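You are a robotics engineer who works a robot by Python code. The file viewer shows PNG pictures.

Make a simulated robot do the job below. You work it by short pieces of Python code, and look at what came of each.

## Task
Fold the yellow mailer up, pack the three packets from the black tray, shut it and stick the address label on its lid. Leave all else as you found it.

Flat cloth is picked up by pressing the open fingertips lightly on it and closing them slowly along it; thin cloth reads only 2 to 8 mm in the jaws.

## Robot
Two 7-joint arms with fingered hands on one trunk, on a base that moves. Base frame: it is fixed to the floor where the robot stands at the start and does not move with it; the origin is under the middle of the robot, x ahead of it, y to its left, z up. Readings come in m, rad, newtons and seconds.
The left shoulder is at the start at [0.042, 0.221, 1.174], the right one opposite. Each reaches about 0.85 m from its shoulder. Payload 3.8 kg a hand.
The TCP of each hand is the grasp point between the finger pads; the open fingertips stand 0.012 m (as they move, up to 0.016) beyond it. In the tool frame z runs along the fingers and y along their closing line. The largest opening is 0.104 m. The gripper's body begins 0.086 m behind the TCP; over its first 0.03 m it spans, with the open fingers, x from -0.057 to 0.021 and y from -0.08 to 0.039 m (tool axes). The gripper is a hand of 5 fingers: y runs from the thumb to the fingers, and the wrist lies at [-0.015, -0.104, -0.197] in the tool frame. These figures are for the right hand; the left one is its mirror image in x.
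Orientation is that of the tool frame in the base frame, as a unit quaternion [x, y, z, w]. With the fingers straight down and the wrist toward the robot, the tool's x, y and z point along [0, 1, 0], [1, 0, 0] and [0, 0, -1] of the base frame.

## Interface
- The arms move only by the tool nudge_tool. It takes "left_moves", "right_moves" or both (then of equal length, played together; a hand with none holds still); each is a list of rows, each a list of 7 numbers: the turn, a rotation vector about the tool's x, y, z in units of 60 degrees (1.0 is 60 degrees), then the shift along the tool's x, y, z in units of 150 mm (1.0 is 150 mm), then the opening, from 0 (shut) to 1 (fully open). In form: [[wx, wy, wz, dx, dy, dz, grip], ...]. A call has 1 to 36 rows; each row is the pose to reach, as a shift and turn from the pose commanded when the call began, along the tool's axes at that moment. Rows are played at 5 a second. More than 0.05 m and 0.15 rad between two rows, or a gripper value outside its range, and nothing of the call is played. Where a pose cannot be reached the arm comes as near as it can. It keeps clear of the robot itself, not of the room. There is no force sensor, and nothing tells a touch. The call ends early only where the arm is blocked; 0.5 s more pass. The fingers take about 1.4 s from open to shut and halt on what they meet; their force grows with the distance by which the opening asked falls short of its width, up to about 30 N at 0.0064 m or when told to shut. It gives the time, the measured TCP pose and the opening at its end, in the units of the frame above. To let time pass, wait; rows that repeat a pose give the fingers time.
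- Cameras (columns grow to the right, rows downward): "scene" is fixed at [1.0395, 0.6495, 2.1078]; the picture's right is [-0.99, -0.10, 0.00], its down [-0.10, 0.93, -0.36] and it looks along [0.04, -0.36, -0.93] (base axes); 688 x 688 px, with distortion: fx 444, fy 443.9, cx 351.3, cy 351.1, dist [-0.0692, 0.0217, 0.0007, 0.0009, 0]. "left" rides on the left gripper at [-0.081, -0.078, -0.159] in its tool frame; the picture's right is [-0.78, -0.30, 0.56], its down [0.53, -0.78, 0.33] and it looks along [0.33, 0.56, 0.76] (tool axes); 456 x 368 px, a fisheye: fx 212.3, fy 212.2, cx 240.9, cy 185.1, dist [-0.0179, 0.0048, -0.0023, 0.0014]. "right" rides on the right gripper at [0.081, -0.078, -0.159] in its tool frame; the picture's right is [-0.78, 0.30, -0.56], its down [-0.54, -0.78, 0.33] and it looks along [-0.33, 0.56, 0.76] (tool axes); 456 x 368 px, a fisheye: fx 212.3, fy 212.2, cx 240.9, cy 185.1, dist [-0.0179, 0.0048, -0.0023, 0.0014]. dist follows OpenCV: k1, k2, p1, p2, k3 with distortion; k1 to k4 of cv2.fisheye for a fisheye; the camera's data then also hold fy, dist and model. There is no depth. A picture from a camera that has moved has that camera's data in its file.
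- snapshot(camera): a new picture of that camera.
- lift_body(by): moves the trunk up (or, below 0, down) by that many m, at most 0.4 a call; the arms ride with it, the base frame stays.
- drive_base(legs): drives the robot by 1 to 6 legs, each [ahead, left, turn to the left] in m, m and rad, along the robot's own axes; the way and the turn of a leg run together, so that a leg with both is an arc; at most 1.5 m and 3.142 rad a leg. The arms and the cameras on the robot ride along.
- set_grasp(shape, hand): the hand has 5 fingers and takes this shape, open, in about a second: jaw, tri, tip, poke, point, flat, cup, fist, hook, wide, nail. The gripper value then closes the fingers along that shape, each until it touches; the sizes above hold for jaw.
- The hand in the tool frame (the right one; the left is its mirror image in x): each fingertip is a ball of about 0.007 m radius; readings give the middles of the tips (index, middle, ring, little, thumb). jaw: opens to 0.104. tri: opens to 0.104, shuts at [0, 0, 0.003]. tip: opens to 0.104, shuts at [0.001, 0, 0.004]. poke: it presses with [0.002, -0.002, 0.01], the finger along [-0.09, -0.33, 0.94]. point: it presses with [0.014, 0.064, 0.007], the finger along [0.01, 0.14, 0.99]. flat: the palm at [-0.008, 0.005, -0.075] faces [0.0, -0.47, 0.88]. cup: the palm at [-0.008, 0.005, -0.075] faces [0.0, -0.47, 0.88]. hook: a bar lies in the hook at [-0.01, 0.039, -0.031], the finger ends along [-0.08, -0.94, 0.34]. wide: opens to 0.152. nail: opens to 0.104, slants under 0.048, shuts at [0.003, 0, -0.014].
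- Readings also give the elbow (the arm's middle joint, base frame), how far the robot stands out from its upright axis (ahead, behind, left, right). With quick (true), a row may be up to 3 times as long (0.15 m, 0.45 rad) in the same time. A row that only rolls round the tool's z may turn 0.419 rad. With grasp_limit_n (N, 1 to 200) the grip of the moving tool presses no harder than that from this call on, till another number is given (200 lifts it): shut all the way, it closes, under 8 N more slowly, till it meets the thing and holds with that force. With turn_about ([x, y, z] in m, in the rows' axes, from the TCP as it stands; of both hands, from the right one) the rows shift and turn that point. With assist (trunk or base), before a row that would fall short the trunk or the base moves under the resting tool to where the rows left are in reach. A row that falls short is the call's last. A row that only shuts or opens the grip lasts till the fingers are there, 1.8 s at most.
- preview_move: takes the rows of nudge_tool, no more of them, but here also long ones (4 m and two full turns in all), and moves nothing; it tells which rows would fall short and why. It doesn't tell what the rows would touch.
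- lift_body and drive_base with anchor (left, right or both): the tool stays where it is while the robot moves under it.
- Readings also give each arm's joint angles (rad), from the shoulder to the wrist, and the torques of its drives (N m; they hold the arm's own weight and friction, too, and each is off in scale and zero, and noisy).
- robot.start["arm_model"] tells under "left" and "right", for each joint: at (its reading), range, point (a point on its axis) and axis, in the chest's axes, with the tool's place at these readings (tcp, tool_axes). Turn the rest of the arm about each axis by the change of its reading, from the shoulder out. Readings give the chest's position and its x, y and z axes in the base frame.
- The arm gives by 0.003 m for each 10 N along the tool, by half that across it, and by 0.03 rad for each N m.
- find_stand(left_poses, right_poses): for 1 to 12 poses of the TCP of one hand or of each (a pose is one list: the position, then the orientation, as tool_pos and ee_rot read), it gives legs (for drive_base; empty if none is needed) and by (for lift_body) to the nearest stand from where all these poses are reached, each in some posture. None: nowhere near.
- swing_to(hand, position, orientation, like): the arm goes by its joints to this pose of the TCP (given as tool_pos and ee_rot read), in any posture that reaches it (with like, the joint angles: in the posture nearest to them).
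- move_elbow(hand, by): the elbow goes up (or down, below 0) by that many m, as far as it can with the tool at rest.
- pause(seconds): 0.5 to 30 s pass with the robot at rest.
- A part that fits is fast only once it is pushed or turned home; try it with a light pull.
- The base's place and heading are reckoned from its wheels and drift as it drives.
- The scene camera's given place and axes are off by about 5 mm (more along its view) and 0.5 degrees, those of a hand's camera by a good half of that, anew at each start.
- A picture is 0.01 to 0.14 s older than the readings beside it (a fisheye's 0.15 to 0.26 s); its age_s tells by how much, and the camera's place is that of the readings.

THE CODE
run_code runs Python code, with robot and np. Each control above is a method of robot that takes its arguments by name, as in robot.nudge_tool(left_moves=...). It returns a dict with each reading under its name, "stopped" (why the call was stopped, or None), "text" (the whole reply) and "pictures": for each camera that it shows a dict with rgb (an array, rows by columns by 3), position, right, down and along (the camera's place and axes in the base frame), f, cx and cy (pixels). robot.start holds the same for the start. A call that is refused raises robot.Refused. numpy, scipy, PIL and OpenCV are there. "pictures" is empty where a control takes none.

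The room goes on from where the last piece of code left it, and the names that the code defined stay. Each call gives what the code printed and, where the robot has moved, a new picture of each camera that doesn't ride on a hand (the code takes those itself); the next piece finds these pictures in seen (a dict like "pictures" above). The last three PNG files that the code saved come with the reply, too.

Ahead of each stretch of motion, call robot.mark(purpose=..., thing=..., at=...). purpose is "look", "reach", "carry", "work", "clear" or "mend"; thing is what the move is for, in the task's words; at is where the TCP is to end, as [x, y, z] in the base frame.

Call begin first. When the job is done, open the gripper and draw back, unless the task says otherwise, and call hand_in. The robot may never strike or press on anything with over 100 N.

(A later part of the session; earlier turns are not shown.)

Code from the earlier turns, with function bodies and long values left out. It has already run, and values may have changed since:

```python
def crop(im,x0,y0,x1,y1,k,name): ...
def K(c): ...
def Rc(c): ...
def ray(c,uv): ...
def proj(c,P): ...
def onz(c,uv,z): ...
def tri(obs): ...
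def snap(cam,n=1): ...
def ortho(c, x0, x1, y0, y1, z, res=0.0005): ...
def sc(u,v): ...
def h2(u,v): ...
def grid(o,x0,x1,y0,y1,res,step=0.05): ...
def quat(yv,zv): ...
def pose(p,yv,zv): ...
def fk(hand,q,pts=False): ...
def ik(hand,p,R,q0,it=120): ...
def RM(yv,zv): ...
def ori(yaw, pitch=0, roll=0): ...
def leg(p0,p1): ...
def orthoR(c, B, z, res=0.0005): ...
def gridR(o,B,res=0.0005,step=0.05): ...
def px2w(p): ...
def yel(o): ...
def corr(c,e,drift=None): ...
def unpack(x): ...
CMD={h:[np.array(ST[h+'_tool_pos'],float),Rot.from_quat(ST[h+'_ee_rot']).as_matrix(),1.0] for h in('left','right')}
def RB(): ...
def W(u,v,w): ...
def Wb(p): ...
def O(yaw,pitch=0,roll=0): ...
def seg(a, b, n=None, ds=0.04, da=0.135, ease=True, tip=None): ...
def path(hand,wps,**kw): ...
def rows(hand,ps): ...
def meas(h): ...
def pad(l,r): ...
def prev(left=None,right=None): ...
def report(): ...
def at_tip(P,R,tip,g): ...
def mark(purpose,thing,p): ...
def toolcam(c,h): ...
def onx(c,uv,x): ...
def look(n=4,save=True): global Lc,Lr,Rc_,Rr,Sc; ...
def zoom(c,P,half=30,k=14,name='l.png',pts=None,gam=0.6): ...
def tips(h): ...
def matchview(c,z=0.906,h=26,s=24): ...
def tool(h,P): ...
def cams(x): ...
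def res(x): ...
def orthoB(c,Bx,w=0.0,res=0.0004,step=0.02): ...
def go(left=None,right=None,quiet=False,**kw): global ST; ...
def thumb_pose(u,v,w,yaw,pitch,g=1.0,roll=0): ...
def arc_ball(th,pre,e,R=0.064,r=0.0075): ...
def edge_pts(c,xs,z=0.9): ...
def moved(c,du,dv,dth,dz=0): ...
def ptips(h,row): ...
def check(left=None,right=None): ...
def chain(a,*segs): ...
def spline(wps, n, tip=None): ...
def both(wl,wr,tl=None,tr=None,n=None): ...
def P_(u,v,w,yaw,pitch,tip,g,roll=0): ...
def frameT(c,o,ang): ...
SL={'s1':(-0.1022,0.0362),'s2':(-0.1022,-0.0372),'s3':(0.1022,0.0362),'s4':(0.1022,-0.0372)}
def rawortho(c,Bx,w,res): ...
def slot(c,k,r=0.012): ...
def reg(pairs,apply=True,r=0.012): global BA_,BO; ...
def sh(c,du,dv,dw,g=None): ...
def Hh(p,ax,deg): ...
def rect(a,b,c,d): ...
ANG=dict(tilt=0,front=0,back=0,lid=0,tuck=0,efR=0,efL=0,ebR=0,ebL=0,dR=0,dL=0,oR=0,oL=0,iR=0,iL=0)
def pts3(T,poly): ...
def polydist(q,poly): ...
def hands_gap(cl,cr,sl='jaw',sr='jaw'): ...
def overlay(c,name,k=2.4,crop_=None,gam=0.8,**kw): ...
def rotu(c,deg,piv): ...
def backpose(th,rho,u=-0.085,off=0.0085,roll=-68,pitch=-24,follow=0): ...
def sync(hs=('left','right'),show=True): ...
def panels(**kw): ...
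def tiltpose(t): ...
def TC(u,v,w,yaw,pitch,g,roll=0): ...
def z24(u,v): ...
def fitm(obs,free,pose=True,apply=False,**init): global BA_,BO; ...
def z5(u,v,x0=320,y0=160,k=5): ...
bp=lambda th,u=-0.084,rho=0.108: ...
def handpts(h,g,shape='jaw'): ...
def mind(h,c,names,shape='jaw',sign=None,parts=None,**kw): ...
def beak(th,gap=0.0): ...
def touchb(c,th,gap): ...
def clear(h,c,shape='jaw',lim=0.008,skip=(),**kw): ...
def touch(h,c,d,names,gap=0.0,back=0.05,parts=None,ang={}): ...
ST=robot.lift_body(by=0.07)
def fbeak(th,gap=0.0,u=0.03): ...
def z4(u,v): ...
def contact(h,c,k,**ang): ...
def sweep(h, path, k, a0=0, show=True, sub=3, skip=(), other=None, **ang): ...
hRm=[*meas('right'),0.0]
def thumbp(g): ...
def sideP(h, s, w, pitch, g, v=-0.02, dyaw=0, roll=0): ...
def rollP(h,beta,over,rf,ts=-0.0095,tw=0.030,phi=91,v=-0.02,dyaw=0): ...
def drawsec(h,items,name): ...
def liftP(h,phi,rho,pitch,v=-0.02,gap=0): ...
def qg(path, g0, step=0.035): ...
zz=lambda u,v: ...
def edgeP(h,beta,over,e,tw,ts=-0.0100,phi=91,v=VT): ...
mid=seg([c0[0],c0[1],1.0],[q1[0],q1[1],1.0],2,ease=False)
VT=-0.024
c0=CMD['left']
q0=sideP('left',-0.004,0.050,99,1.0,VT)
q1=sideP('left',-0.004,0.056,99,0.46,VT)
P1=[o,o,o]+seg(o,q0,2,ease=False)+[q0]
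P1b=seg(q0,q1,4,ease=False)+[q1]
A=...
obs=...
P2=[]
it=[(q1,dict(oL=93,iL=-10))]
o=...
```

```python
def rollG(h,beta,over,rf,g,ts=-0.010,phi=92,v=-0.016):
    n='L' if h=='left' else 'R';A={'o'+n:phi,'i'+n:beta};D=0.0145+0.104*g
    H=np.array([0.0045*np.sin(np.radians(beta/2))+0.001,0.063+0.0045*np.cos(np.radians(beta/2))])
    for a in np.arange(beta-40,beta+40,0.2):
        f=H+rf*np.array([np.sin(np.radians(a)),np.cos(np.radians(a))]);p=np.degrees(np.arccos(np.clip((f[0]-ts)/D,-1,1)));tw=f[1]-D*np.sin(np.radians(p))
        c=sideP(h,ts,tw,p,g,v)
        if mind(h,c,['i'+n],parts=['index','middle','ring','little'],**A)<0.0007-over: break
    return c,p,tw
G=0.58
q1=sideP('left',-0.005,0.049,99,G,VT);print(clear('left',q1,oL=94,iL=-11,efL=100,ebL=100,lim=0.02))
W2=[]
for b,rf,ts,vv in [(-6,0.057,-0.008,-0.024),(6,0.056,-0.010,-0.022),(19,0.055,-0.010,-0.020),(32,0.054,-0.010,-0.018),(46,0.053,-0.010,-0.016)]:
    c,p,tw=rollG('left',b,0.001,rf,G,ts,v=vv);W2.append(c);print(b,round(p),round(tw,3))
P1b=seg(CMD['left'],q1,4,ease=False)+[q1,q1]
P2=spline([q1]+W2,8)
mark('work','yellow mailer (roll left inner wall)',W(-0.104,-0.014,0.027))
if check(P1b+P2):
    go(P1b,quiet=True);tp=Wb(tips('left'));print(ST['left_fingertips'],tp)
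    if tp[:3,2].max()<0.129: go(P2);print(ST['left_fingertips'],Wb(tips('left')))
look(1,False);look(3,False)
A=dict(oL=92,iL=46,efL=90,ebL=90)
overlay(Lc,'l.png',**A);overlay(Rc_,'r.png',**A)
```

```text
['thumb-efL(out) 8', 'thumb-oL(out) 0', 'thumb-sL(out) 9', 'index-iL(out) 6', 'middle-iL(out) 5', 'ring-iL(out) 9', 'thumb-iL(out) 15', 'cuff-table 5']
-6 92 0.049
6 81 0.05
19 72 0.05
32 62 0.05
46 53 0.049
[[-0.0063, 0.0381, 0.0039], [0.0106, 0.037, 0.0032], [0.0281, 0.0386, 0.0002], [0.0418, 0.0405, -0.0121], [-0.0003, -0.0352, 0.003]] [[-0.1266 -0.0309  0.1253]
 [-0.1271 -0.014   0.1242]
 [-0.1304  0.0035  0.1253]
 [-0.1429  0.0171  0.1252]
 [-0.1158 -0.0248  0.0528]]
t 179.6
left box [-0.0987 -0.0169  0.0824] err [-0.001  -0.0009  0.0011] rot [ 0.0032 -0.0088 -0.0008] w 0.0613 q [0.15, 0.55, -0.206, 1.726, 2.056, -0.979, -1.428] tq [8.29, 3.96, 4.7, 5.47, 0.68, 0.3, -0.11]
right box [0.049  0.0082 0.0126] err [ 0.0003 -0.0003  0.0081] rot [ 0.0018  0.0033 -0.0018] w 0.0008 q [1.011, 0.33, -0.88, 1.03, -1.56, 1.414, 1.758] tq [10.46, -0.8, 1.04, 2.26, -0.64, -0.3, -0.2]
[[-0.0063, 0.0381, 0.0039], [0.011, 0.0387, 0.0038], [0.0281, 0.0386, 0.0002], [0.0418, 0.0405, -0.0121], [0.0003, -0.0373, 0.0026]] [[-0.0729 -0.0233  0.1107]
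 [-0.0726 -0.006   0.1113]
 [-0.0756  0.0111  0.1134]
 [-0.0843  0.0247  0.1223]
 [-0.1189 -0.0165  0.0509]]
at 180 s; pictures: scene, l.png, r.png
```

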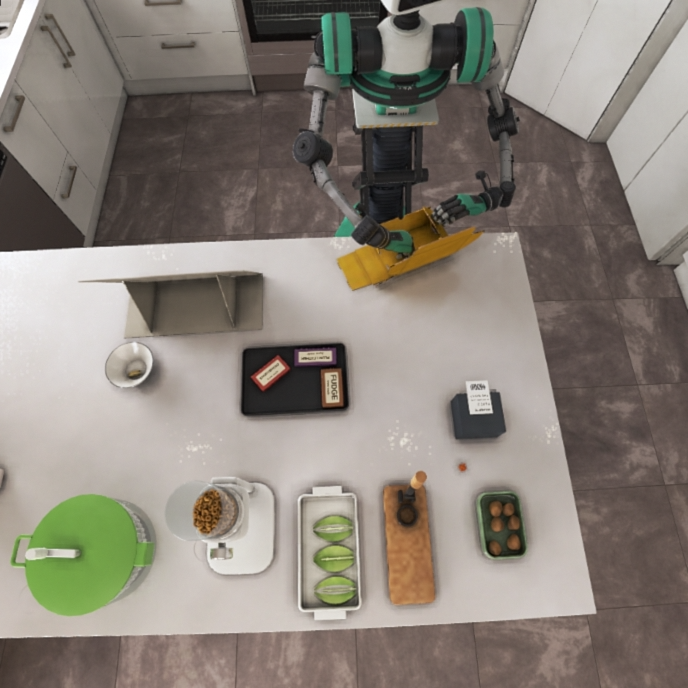

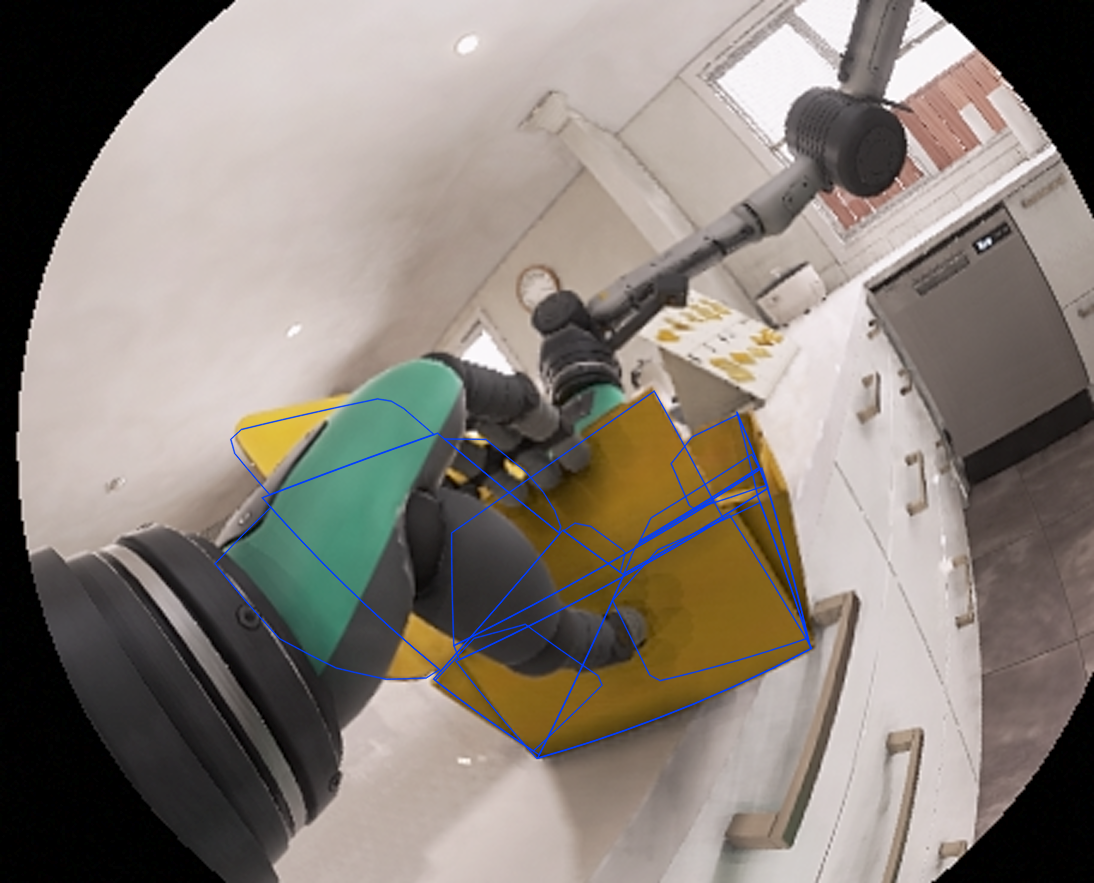

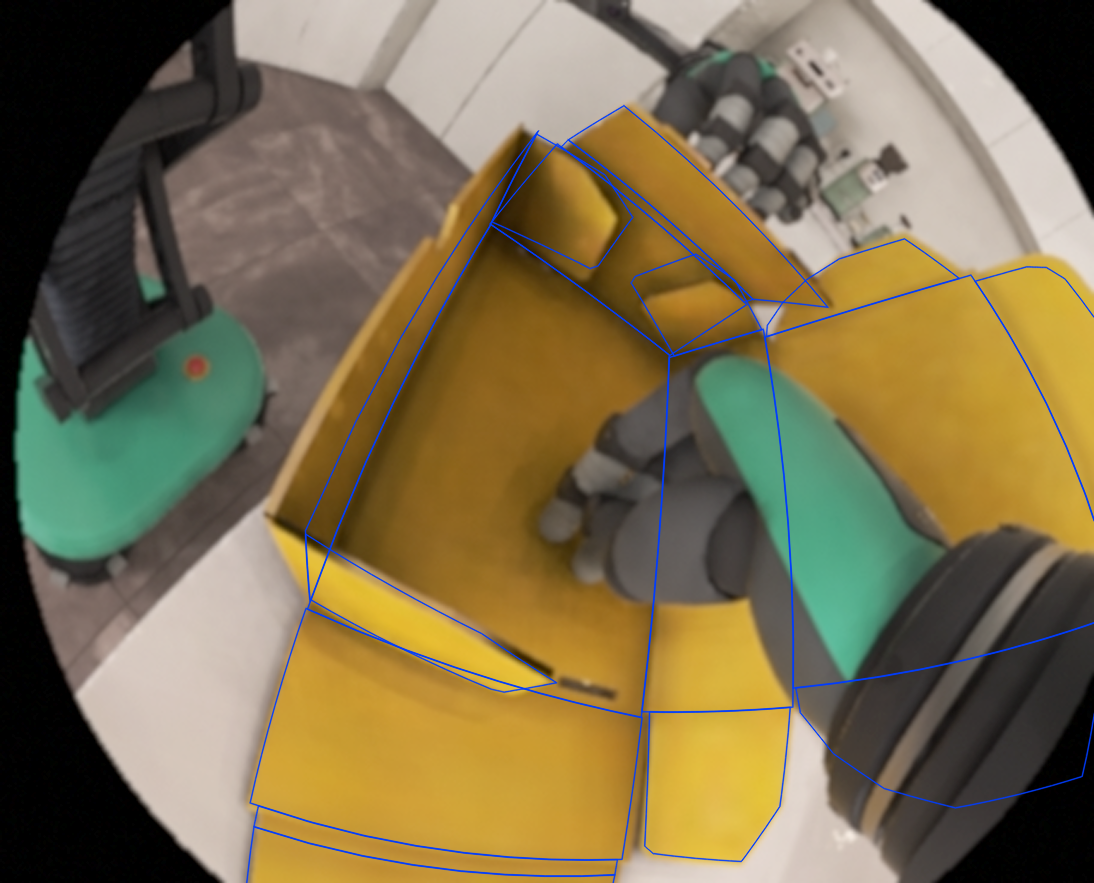

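```python
VT=-0.015
W3=[]
for b,rf,g in [(60,0.051,G),(75,0.049,G),(90,0.047,0.53),(106,0.045,0.48),(120,0.043,0.43)]:
    c,p,tw=rollG('left',b,0.001,rf,g,-0.010,v=VT,phi=91);W3.append(c);print(b,round(p),round(tw,3),clear('left',c,oL=91,iL=b,skip=('iL','efL','oL')),hands_gap(c,hRm))
P3=qg(spline([CMD['left']]+W3,7),G);print([round(c[2],3) for c in P3])
if check(P3): go(P3);print(ST['left_fingertips'],Wb(tips('left')))
look(1,False);look(3,False)
A=dict(oL=91,iL=120,efL=90,ebL=90)
overlay(Lc,'l.png',**A);overlay(Rc_,'r.png',**A);crop((255*(Rc_['rgb']/255.)**0.7).astype(np.uint8),190,20,350,180,6,'a.png')
```

```text
60 46 0.046 [] ring-middle 72
75 40 0.041 [] ring-middle 66
90 30 0.041 [] ring-middle 63
106 22 0.039 [] middle-middle 62
120 18 0.035 [] middle-middle 62
[0.58, 0.58, 0.58, 0.54, 0.54, 0.43, 0.43]
t 181.6
left box [-0.0881 -0.0138  0.0691] err [0.0024 0.0012 0.0216] rot [ 0.0165 -0.0586  0.0011] w 0.049 q [0.496, 0.749, -0.545, 1.85, 1.51, -0.984, -0.756] tq [-3.29, 9.89, -5.76, -5.66, -4.54, -3.92, -0.5]
right box [0.0493 0.0077 0.0134] err [ 0.0005 -0.0009  0.0089] rot [ 0.0106  0.0034 -0.0039] w 0.0003 q [1.011, 0.328, -0.88, 1.025, -1.564, 1.408, 1.752] tq [9.4, -1.07, 0.67, 3.02, 0.14, 0.71, 0.01]
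[[-0.0073, 0.0352, 0.0042], [0.0098, 0.0366, 0.0029], [0.0274, 0.0273, 0.0009], [0.0421, 0.0281, -0.0114], [-0.0012, -0.0235, 0.002]] [[-0.0538 -0.0212  0.0779]
 [-0.053  -0.0041  0.0799]
 [-0.0624  0.0135  0.0787]
 [-0.0661  0.028   0.0907]
 [-0.1092 -0.0149  0.0586]]
at 182 s; pictures: scene, l.png, r.png, a.png
```

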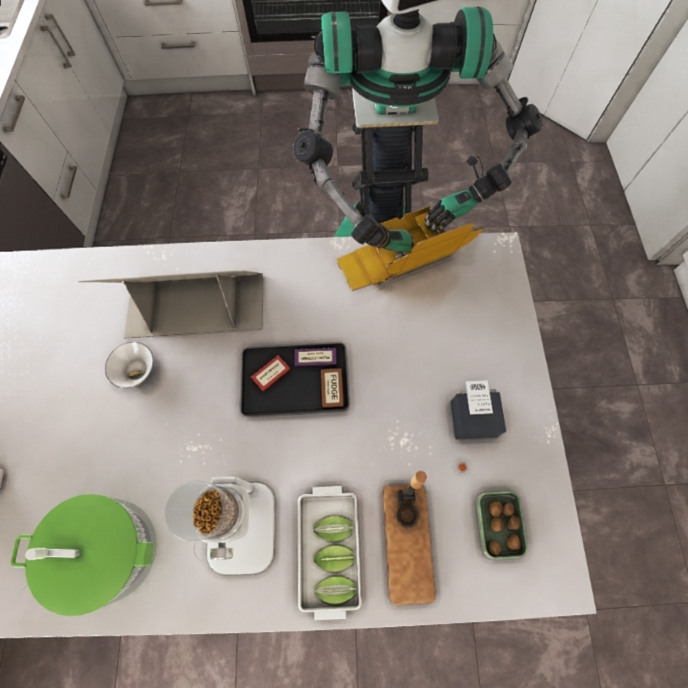

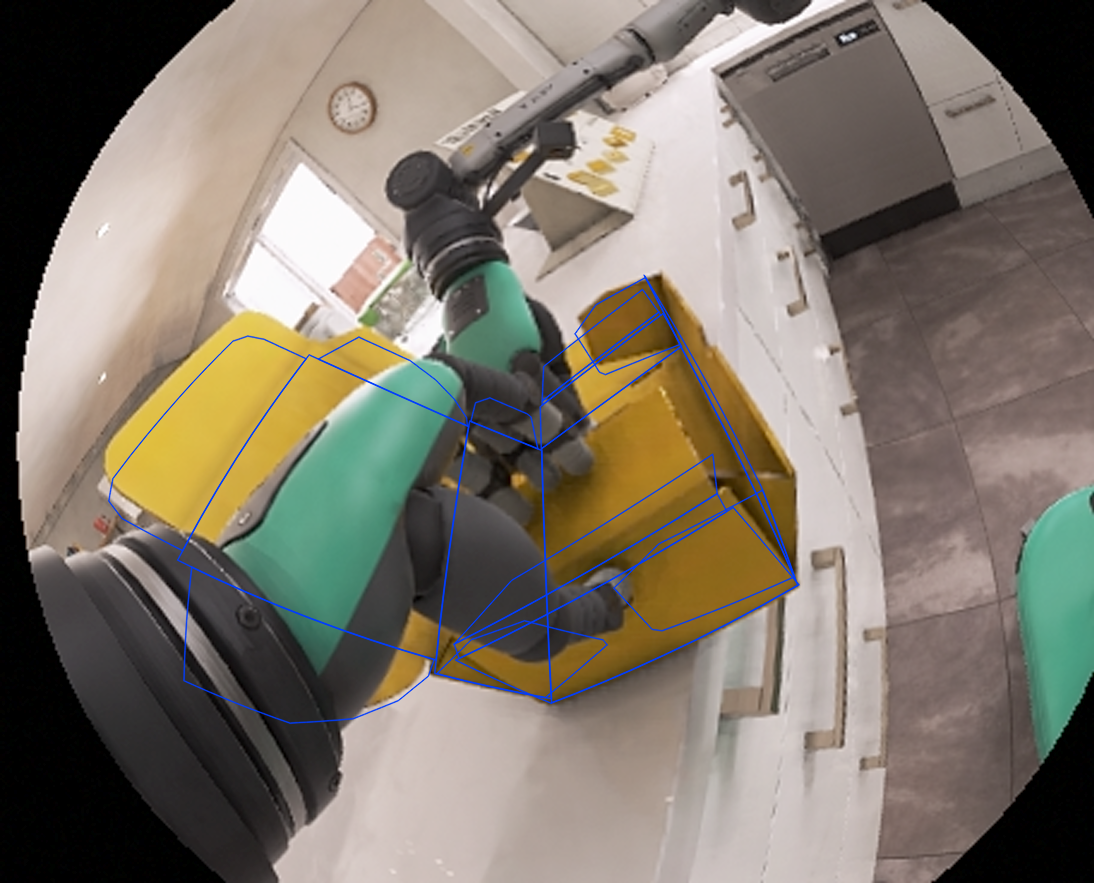

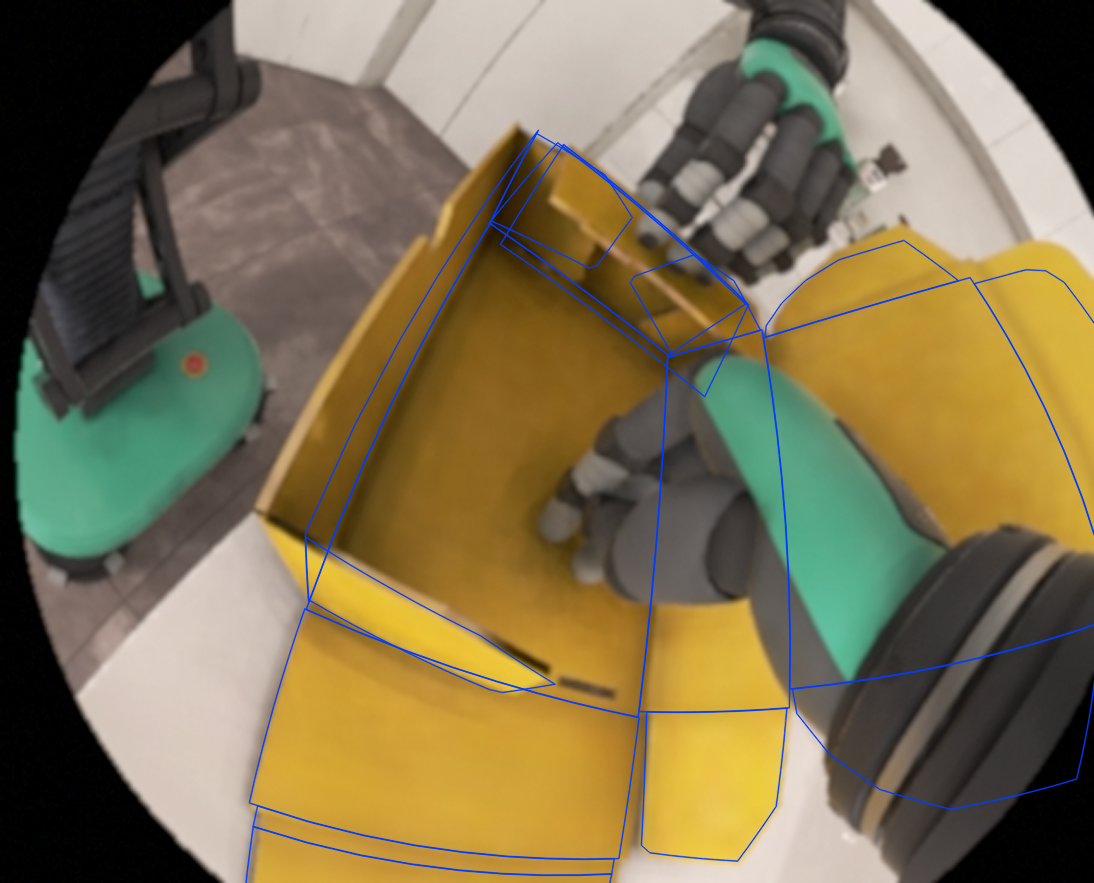

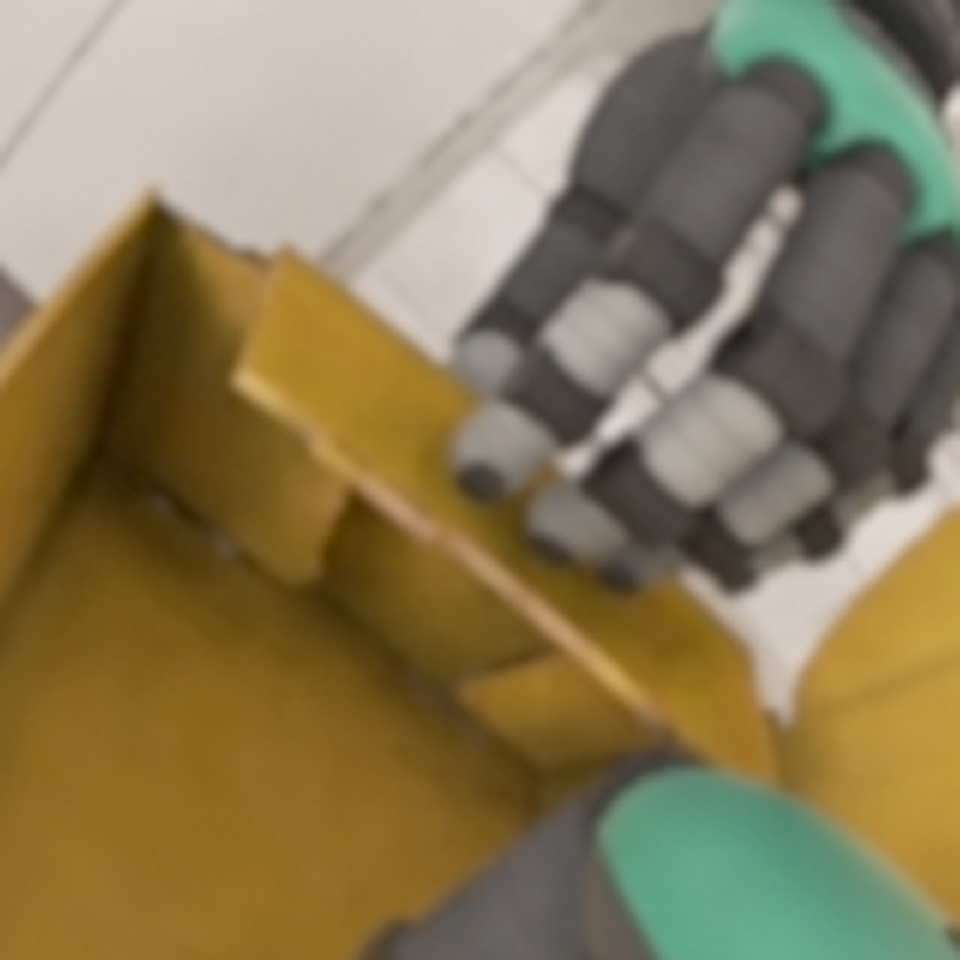

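```python
zl=zoom(Lc,(295,195),48,11,'l.png')
obs=[(Lc,'iL',(-.241,-.064),z24(663,386)),(Rc_,'iL',(-.241,-.064),z24(551,200)),(Lc,'oL',(-.171,-.0695),z24(722,487)),(Lc,'oL',(-.108,-.0695),z24(798,585)),(Lc,'oL',(-.108,.0685),z24(551,701)),(Rc_,'oR',(.171,-.0695),z24(248,803)),(Rc_,'base',SL['s3'],z24(588,688)),(Rc_,'front',(.1055,-.133),z24(258,510)),(Lc,'front',(-.1055,-.133),z24(794,476)),(Rc_,'front',(-.1055,-.133),z24(518,125)),(Rc_,'lid',(-.098,.265),z24(970,262)),(Rc_,'efL',(-.169,-.076),z24(584,280)),(Rc_,'ebL',(-.169,.0765),z24(641,327)),(Lc,'back',(-.1055,.131),z24(432,672))]
r=fitm(obs,['oL','iL','front','back','efL','ebL'],oL=98,iL=80,efL=110,ebL=110)
overlay(Lc,'r.png',8,(230,130,350,260),**r);overlay(Rc_,'a.png',7,(200,40,340,170),**r)
```

```text
l.png origin 247 147 k 11
du,dv mm, turn [-0.4  1.  -0.1] {'oL': np.float64(98.2), 'iL': np.float64(77.6), 'front': np.float64(68.9), 'back': np.float64(73.3), 'efL': np.float64(118.0), 'ebL': np.float64(122.2)} res [2.5 1.4 3.4 0.9 1.5 1.7 2.1 0.3 1.6 1.1 1.  1.5 2.9 1.3]
at 182 s; pictures: l.png, r.png, a.png
```

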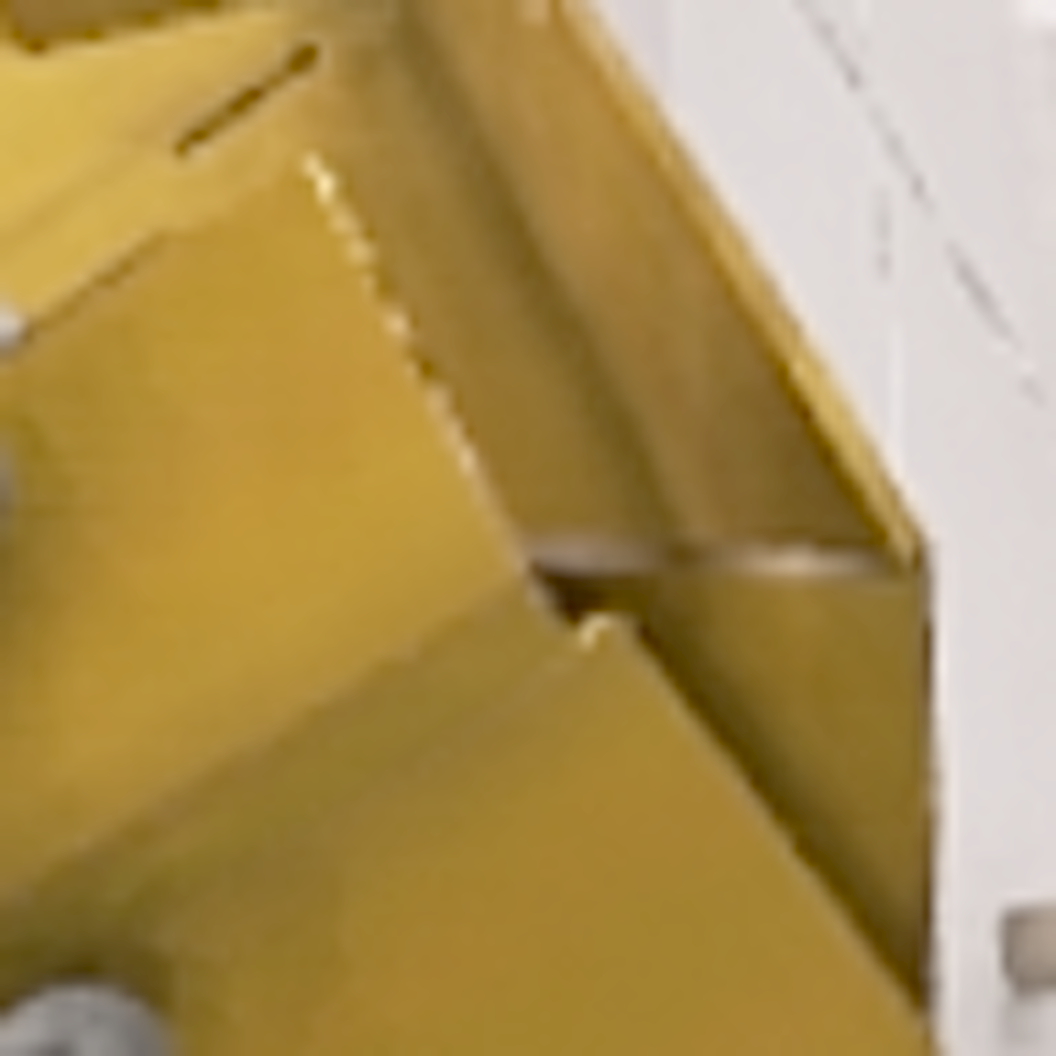

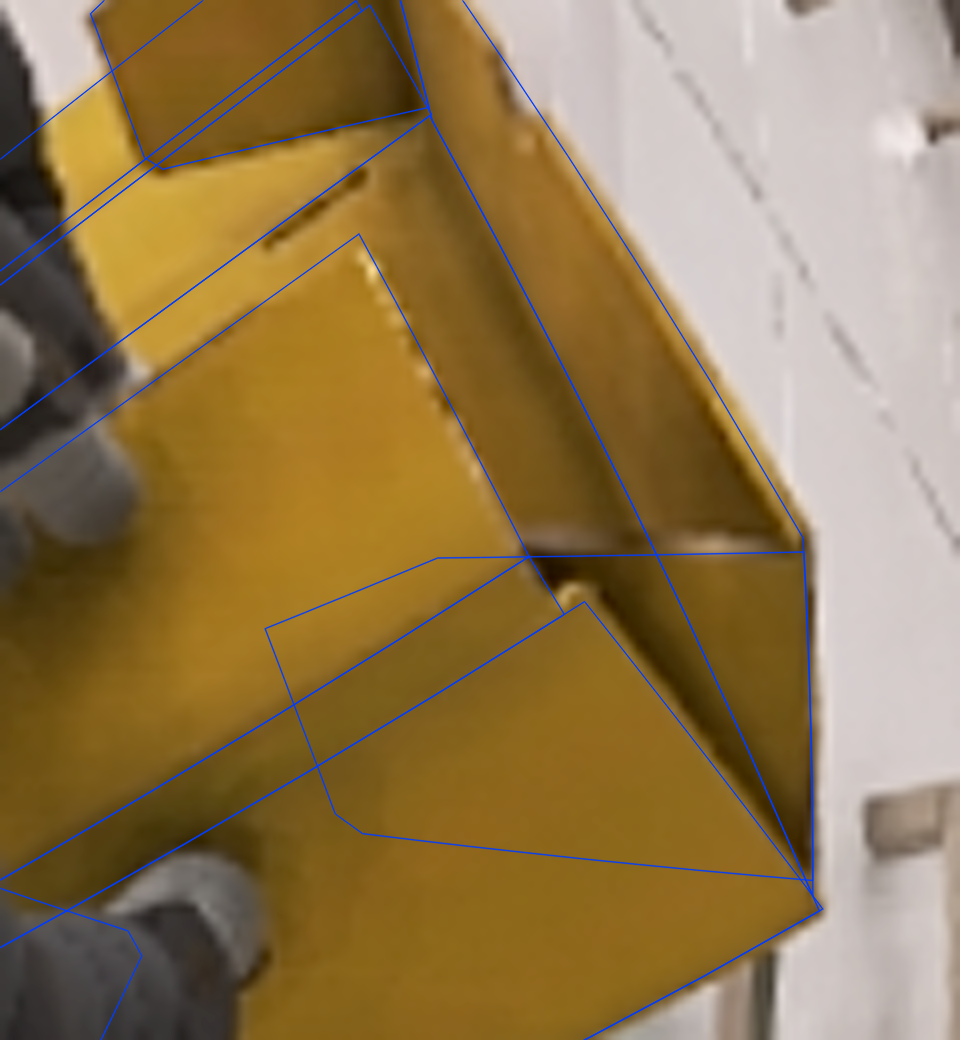

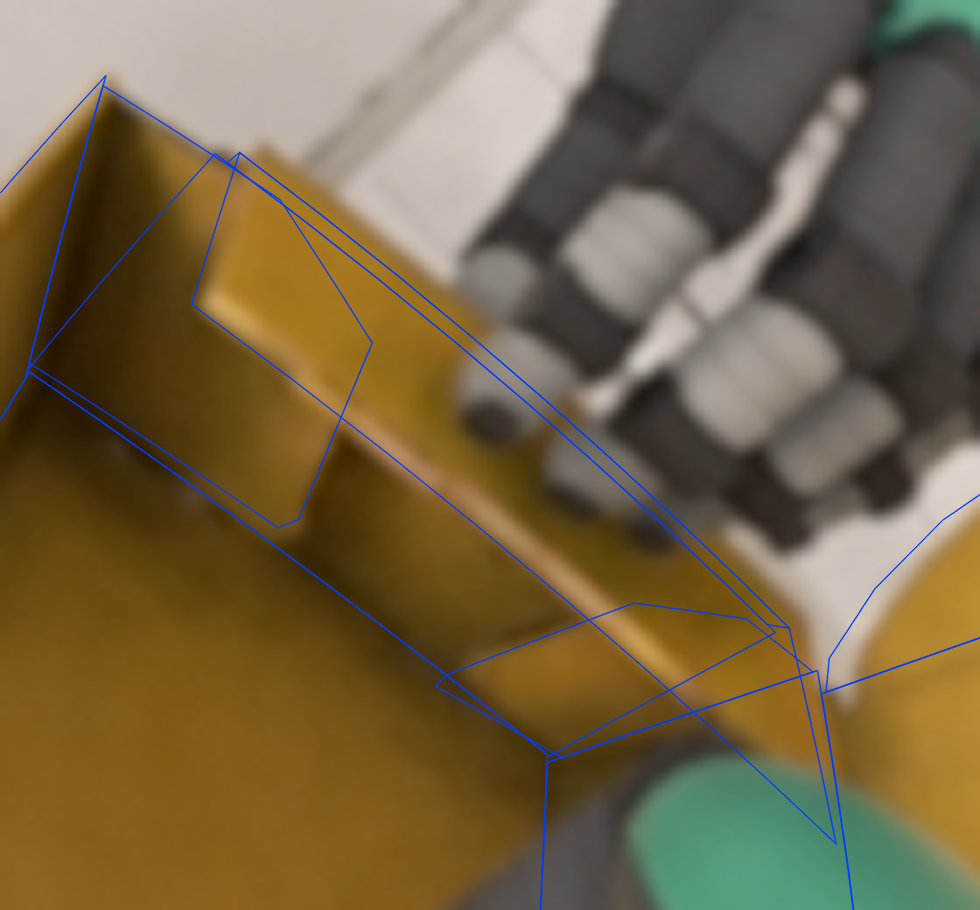

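```python
ANG.update(front=73,back=72,efL=88,ebL=85,oL=60,iL=42)
hRm=[*meas('right'),0.0]
G=0.43
out=[sideP('left',-0.016,0.058,26,G,VT),sideP('left',-0.035,0.066,42,G,VT),sideP('left',-0.075,0.060,52,G,-0.02),sideP('left',-0.095,0.045,52,G,-0.06,8,6)]
fw0=TC(-0.088,-0.140,0.026,22,50,0.08,22)
fw1=touch('left',fw0,(0,1,0),['front'],gap=0.0007,back=0.0,ang=dict(front=95))
print(Wb(fw1[0]),contact('left',fw1,'front',front=95),clear('left',fw1,front=95,lim=0.012))
pl=spline([CMD['left']]+out+[TC(-0.15,-0.135,0.04,18,50,0.12,17),fw0],None)
pl=qg(pl,G)
for c in pl: print(Wb(c[0]),round(c[2],2),clear('left',c,lim=0.008))
pf=seg(fw0,fw1,3,ease=False);pf=[[c[0],c[1],pl[-1][2]] for c in pf]
print(check(pl+pf))
```

```text
[-0.088  -0.0997  0.026 ] (np.float64(0.0007524239279617133), np.str_('little'), array([-0.1069, -0.0727,  0.0614]), array([-0.1069, -0.129 , -0.0081])) ['little-front(out) 1', 'ring-front(out) 2', 'little-efL(out) 1', 'ring-efL(in) 11']
[-0.0941 -0.015   0.0631] 0.43 ['thumb-efL(out) 5', 'thumb-oL(in) 5', 'thumb-sL(in) 3', 'thumb-iL(out) -11']
[-0.1022 -0.015   0.0784] 0.43 ['thumb-oL(in) 6', 'thumb-sL(in) 2', 'thumb-iL(out) -9']
[-0.1119 -0.0148  0.0861] 0.43 ['thumb-oL(in) 4', 'thumb-sL(in) -1', 'thumb-iL(in) -7']
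[-0.1281 -0.0148  0.0881] 0.43 ['thumb-oL(out) 5', 'thumb-sL(out) -1', 'index-iL(in) -5', 'little-iL(in) -3', 'ring-iL(in) 4', 'thumb-iL(out) -1']
[-0.164  -0.0171  0.0859] 0.43 ['index-iL(out) 3', 'middle-iL(out) 3', 'ring-iL(out) 6']
[-0.1793 -0.0441  0.0775] 0.43 []
[-0.1877 -0.0747  0.0642] 0.43 []
[-0.1728 -0.1111  0.0506] 0.23 []
[-0.1445 -0.1377  0.0381] 0.08 []
[-0.1044 -0.1424  0.0286] 0.08 []
[-0.088 -0.14   0.026] 0.08 []
True
at 182 s; pictures: scene
```

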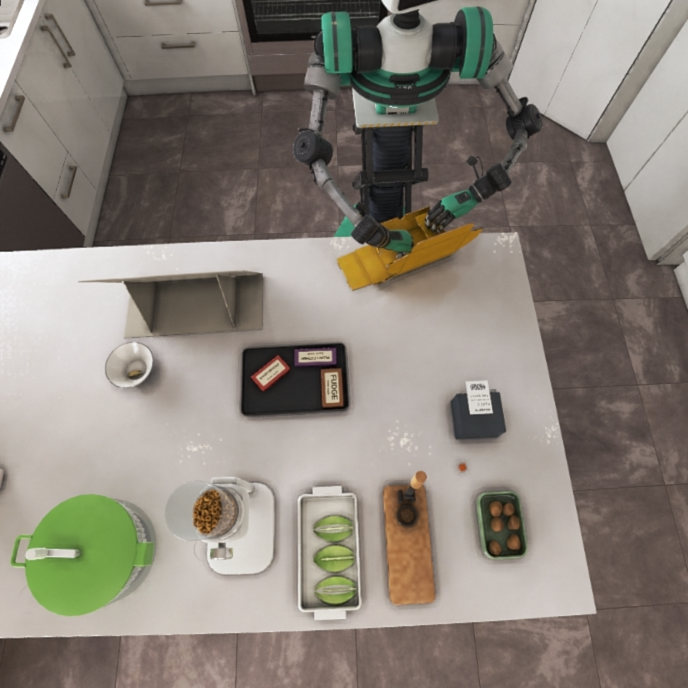

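```python
fw0=TC(-0.072,-0.142,0.022,24,50,0.08,22)
pl=qg(spline([CMD['left']]+out+[TC(-0.15,-0.135,0.04,18,50,0.12,17),fw0],12),G)
mark('mend','yellow mailer (front wall upright)',fw0[0])
if check(pl): go(pl)
print(ST['left_fingertips'])
look(1,False);look(3,False)
overlay(Lc,'l.png');overlay(Rc_,'r.png')
```

```text
t 184.6
left box [-0.0725 -0.1424  0.0252] err [-0.0005 -0.0004  0.0032] rot [ 0.0052 -0.0009 -0.0002] w 0.008 q [-0.527, 0.339, -0.286, 2.229, 1.538, -0.367, -1.82] tq [1.14, 0.24, 1.35, 7.66, 0.49, 0.03, 0.02]
right box [0.0494 0.0081 0.0133] err [ 0.0006 -0.0005  0.0088] rot [ 0.0044  0.0069 -0.0018] w 0.0003 q [1.011, 0.33, -0.88, 1.031, -1.56, 1.415, 1.759] tq [10.1, -0.76, 0.72, 1.85, -0.63, -0.5, -0.3]
[[-0.0063, 0.0096, 0.004], [0.0109, 0.01, 0.0035], [0.0279, 0.0127, 0.0009], [0.0416, 0.0139, -0.0119], [0.0004, -0.0099, 0.0032]]
at 185 s; pictures: scene, l.png, r.png
```

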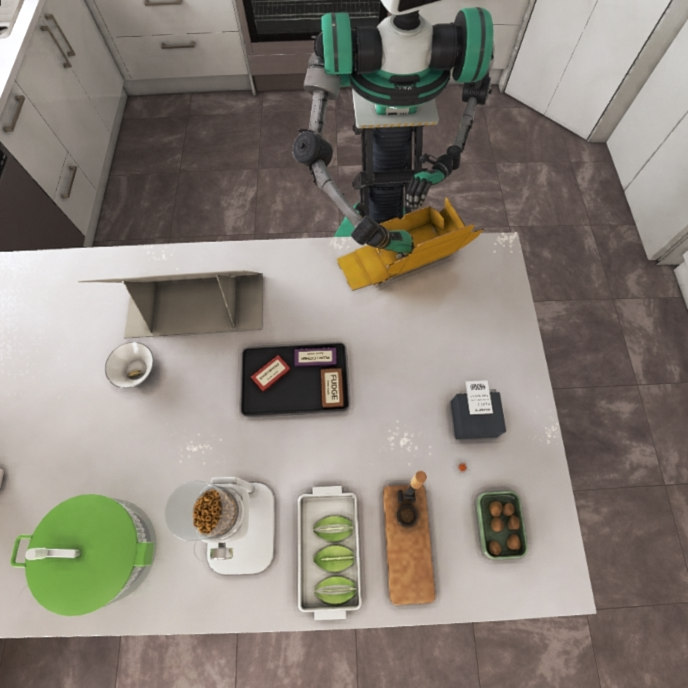

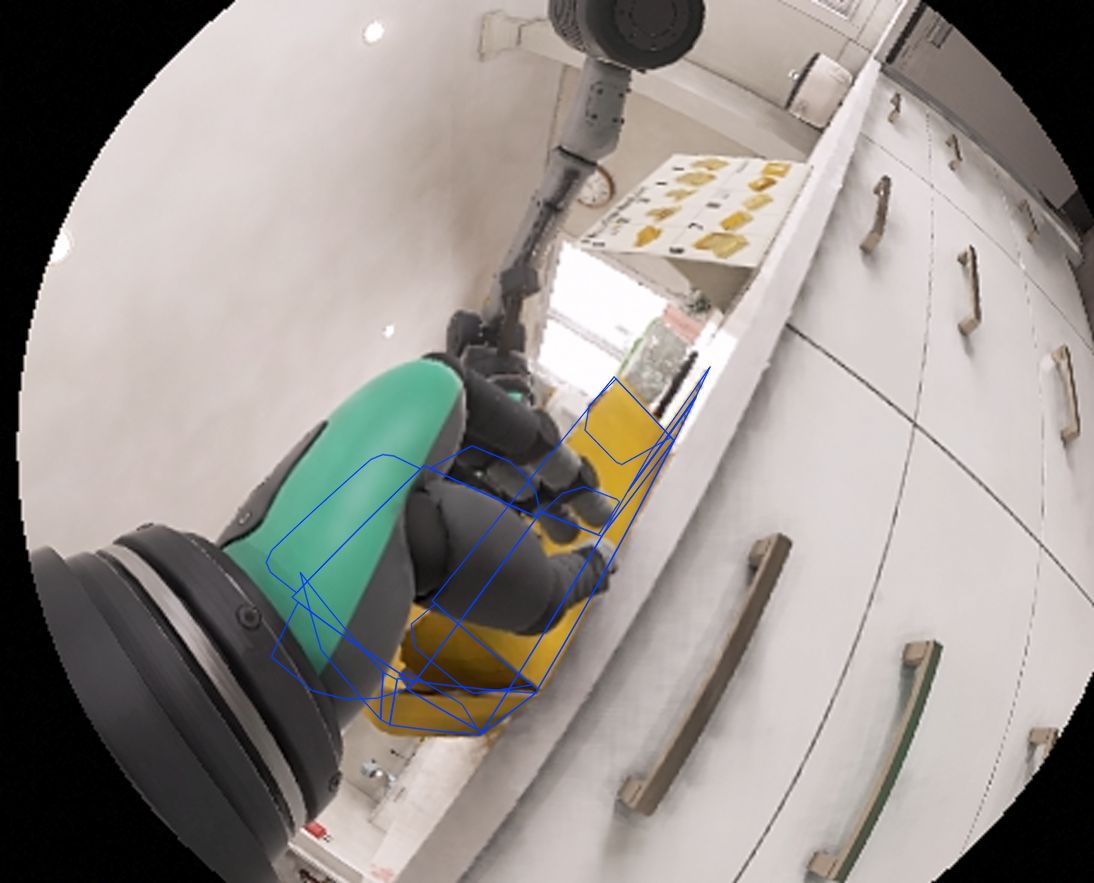

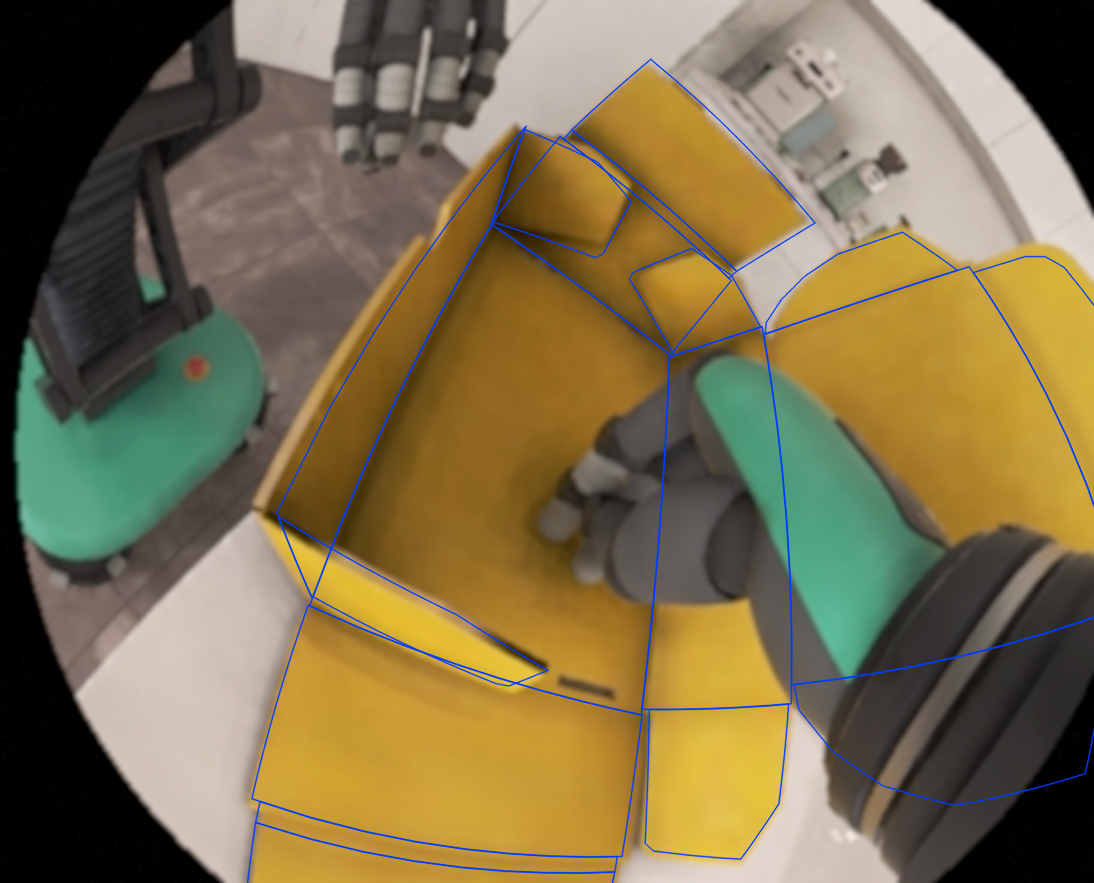

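```python
fw1=touch('left',fw0,(0,1,0),['front'],gap=0.0,back=0.0,ang=dict(front=97))
print(Wb(fw1[0]),contact('left',fw1,'front',front=97),clear('left',fw1,front=97,lim=0.012))
pf=seg(fw0,fw1,3,ease=False)+[fw1]*3
if check(pf): go(pf)
look(1,False);look(2,False)
overlay(Rc_,'r.png',front=95)
```

```text
[-0.072  -0.0968  0.022 ] (np.float64(5.459264997425791e-05), np.str_('little'), array([-0.0918, -0.0705,  0.0574]), array([-0.0918, -0.125 , -0.0076])) ['little-front(out) 0', 'middle-front(out) 12', 'ring-front(out) 1', 'little-efL(in) 8']
t 186.3
left box [-0.0731 -0.0998  0.0239] err [-0.0011 -0.003   0.0019] rot [ 0.0122 -0.0015 -0.0016] w 0.0069 q [-0.396, 0.347, -0.257, 2.143, 1.545, -0.407, -1.749] tq [3.44, 0.57, 2.99, 6.35, 0.29, 1.11, 0.0]
right box [0.0488 0.0091 0.0134] err [0.     0.0005 0.0089] rot [ 0.0025  0.006  -0.0034] w 0.0003 q [1.012, 0.328, -0.88, 1.026, -1.562, 1.412, 1.756] tq [9.47, -0.54, 0.3, 1.93, -0.5, 0.32, -0.11]
at 186 s; pictures: scene, r.png
```

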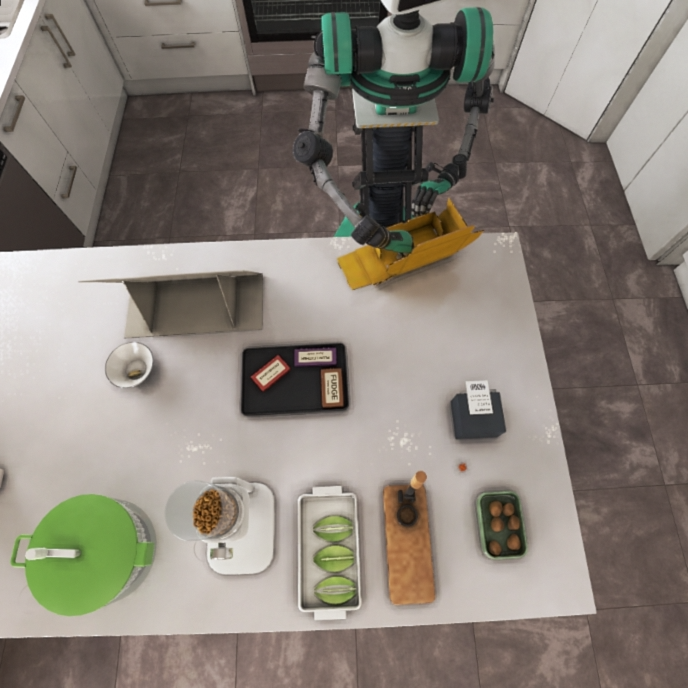

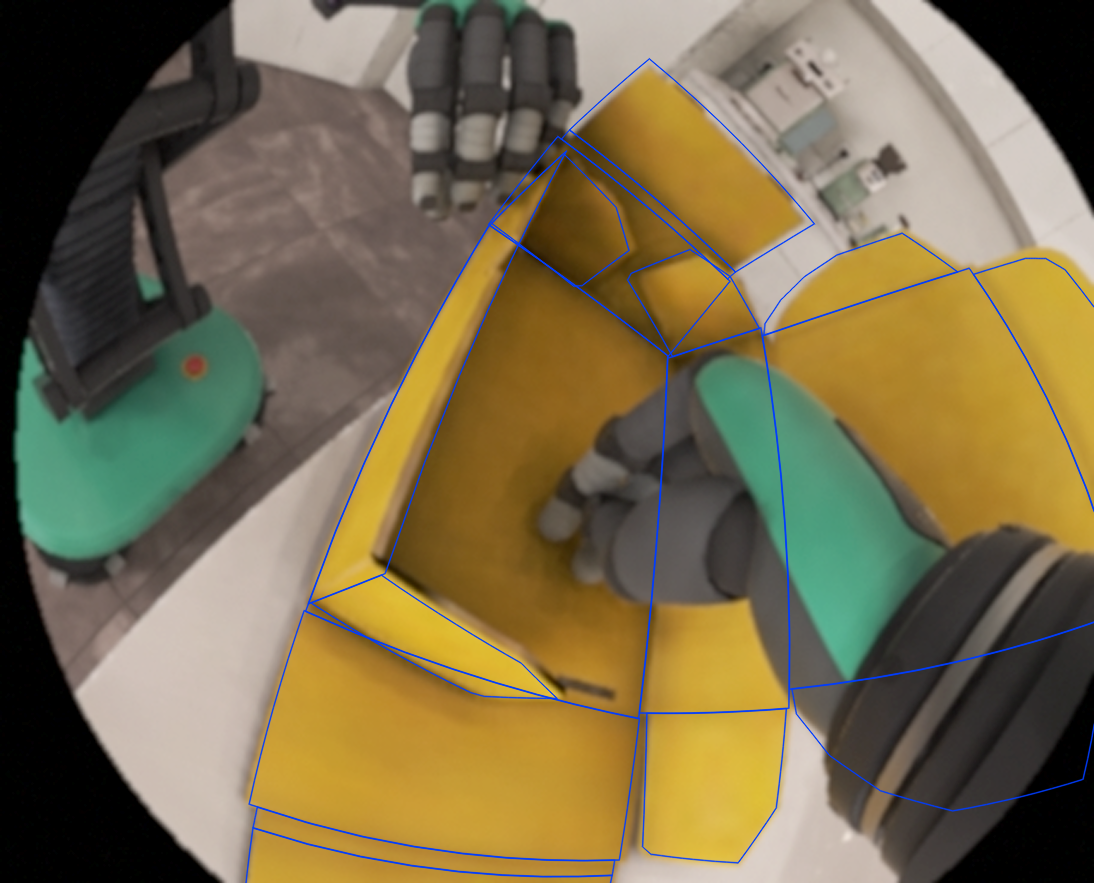

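```python
ANG.update(front=82)
print(clear('right',hRm,back=93,lid=2,lim=0.02))
for ro in(-8,-12):
    c=TC(0.049,0.008,0.0125,172,6,0.0,ro);print(ro,clear('right',c,back=94,lid=2,lim=0.02))
bw0=TC(-0.082,0.118,0.034,-10,48,0.08,-22)
bw1=touch('left',bw0,(0,-1,0),['back'],gap=0.0,back=0.0,ang=dict(back=95,lid=0))
print(Wb(bw1[0]),contact('left',bw1,'back',back=95),clear('left',bw1,back=95,lim=0.012),clear('left',bw0,lim=0.015))
pl=spline([CMD['left'],TC(-0.10,-0.128,0.03,20,50,0.08,18),TC(-0.185,-0.105,0.036,12,48,0.08,8),TC(-0.195,0.0,0.038,2,46,0.08,-6),TC(-0.18,0.105,0.036,-6,47,0.08,-16),TC(-0.12,0.125,0.034,-10,48,0.08,-22),bw0],None)
for c in pl: print(Wb(c[0]),clear('left',c,lim=0.012))
pf=seg(bw0,bw1,3,ease=False)+[bw1]*3
print(check(pl+pf))
```

```text
['index-base(in) 1', 'middle-base(in) 1', 'ring-base(in) 6', 'thumb-base(in) 1', 'little-back(in) 4', 'ring-back(in) 18', 'cuff-lid(in) 17', 'little-lid(in) -2', 'palm-lid(in) -1', 'ring-lid(in) 14', 'cuff-dR(in) 9', 'palm-dR(in) 2', 'thumb-table 3']
-8 ['index-base(in) -0', 'middle-base(in) 1', 'ring-base(in) 8', 'thumb-base(in) 0', 'little-back(in) 7', 'ring-back(in) 20', 'little-lid(in) 4', 'palm-lid(in) 5', 'ring-lid(in) 20', 'palm-dR(in) 11', 'index-table 1']
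-12 ['index-base(in) -1', 'middle-base(in) 2', 'ring-base(in) 10', 'thumb-base(in) 0', 'little-back(in) 11', 'little-lid(in) 10', 'palm-lid(in) 11', 'palm-dR(in) 19', 'index-table 1']
[-0.082   0.0776  0.034 ] (np.float64(4.45642874428463e-05), np.str_('index'), array([-0.073 ,  0.0728,  0.0421]), array([-0.073 ,  0.1087, -0.0075])) ['index-back(out) 0', 'thumb-back(out) 0', 'index-lid(out) 9', 'thumb-ebL(in) 6', 'thumb-oL(in) 10'] []
[-0.0851 -0.1154  0.0263] ['little-front(out) 2', 'ring-front(out) 7', 'little-efL(in) 2']
[-0.1188 -0.128   0.0323] []
[-0.1592 -0.1164  0.0348] []
[-0.1923 -0.0977  0.0364] []
[-0.1988 -0.058   0.0374] []
[-0.1961 -0.016   0.0379] []
[-0.194   0.026   0.0378] []
[-0.1908  0.068   0.0371] []
[-0.1781  0.1077  0.0359] []
[-0.14    0.1236  0.0343] []
[-0.0982  0.1226  0.034 ] []
[-0.082  0.118  0.034] []
PREVIEW: ['left hand would fall short: row 10, 11, 12 (row 10: the arm is stretched; short by 0.011 m and 0.017 rad; another posture of the arm reaches the last pose; with assist the robot looks for a place from which the rows are in reach)']
False
at 186 s; pictures: scene
```

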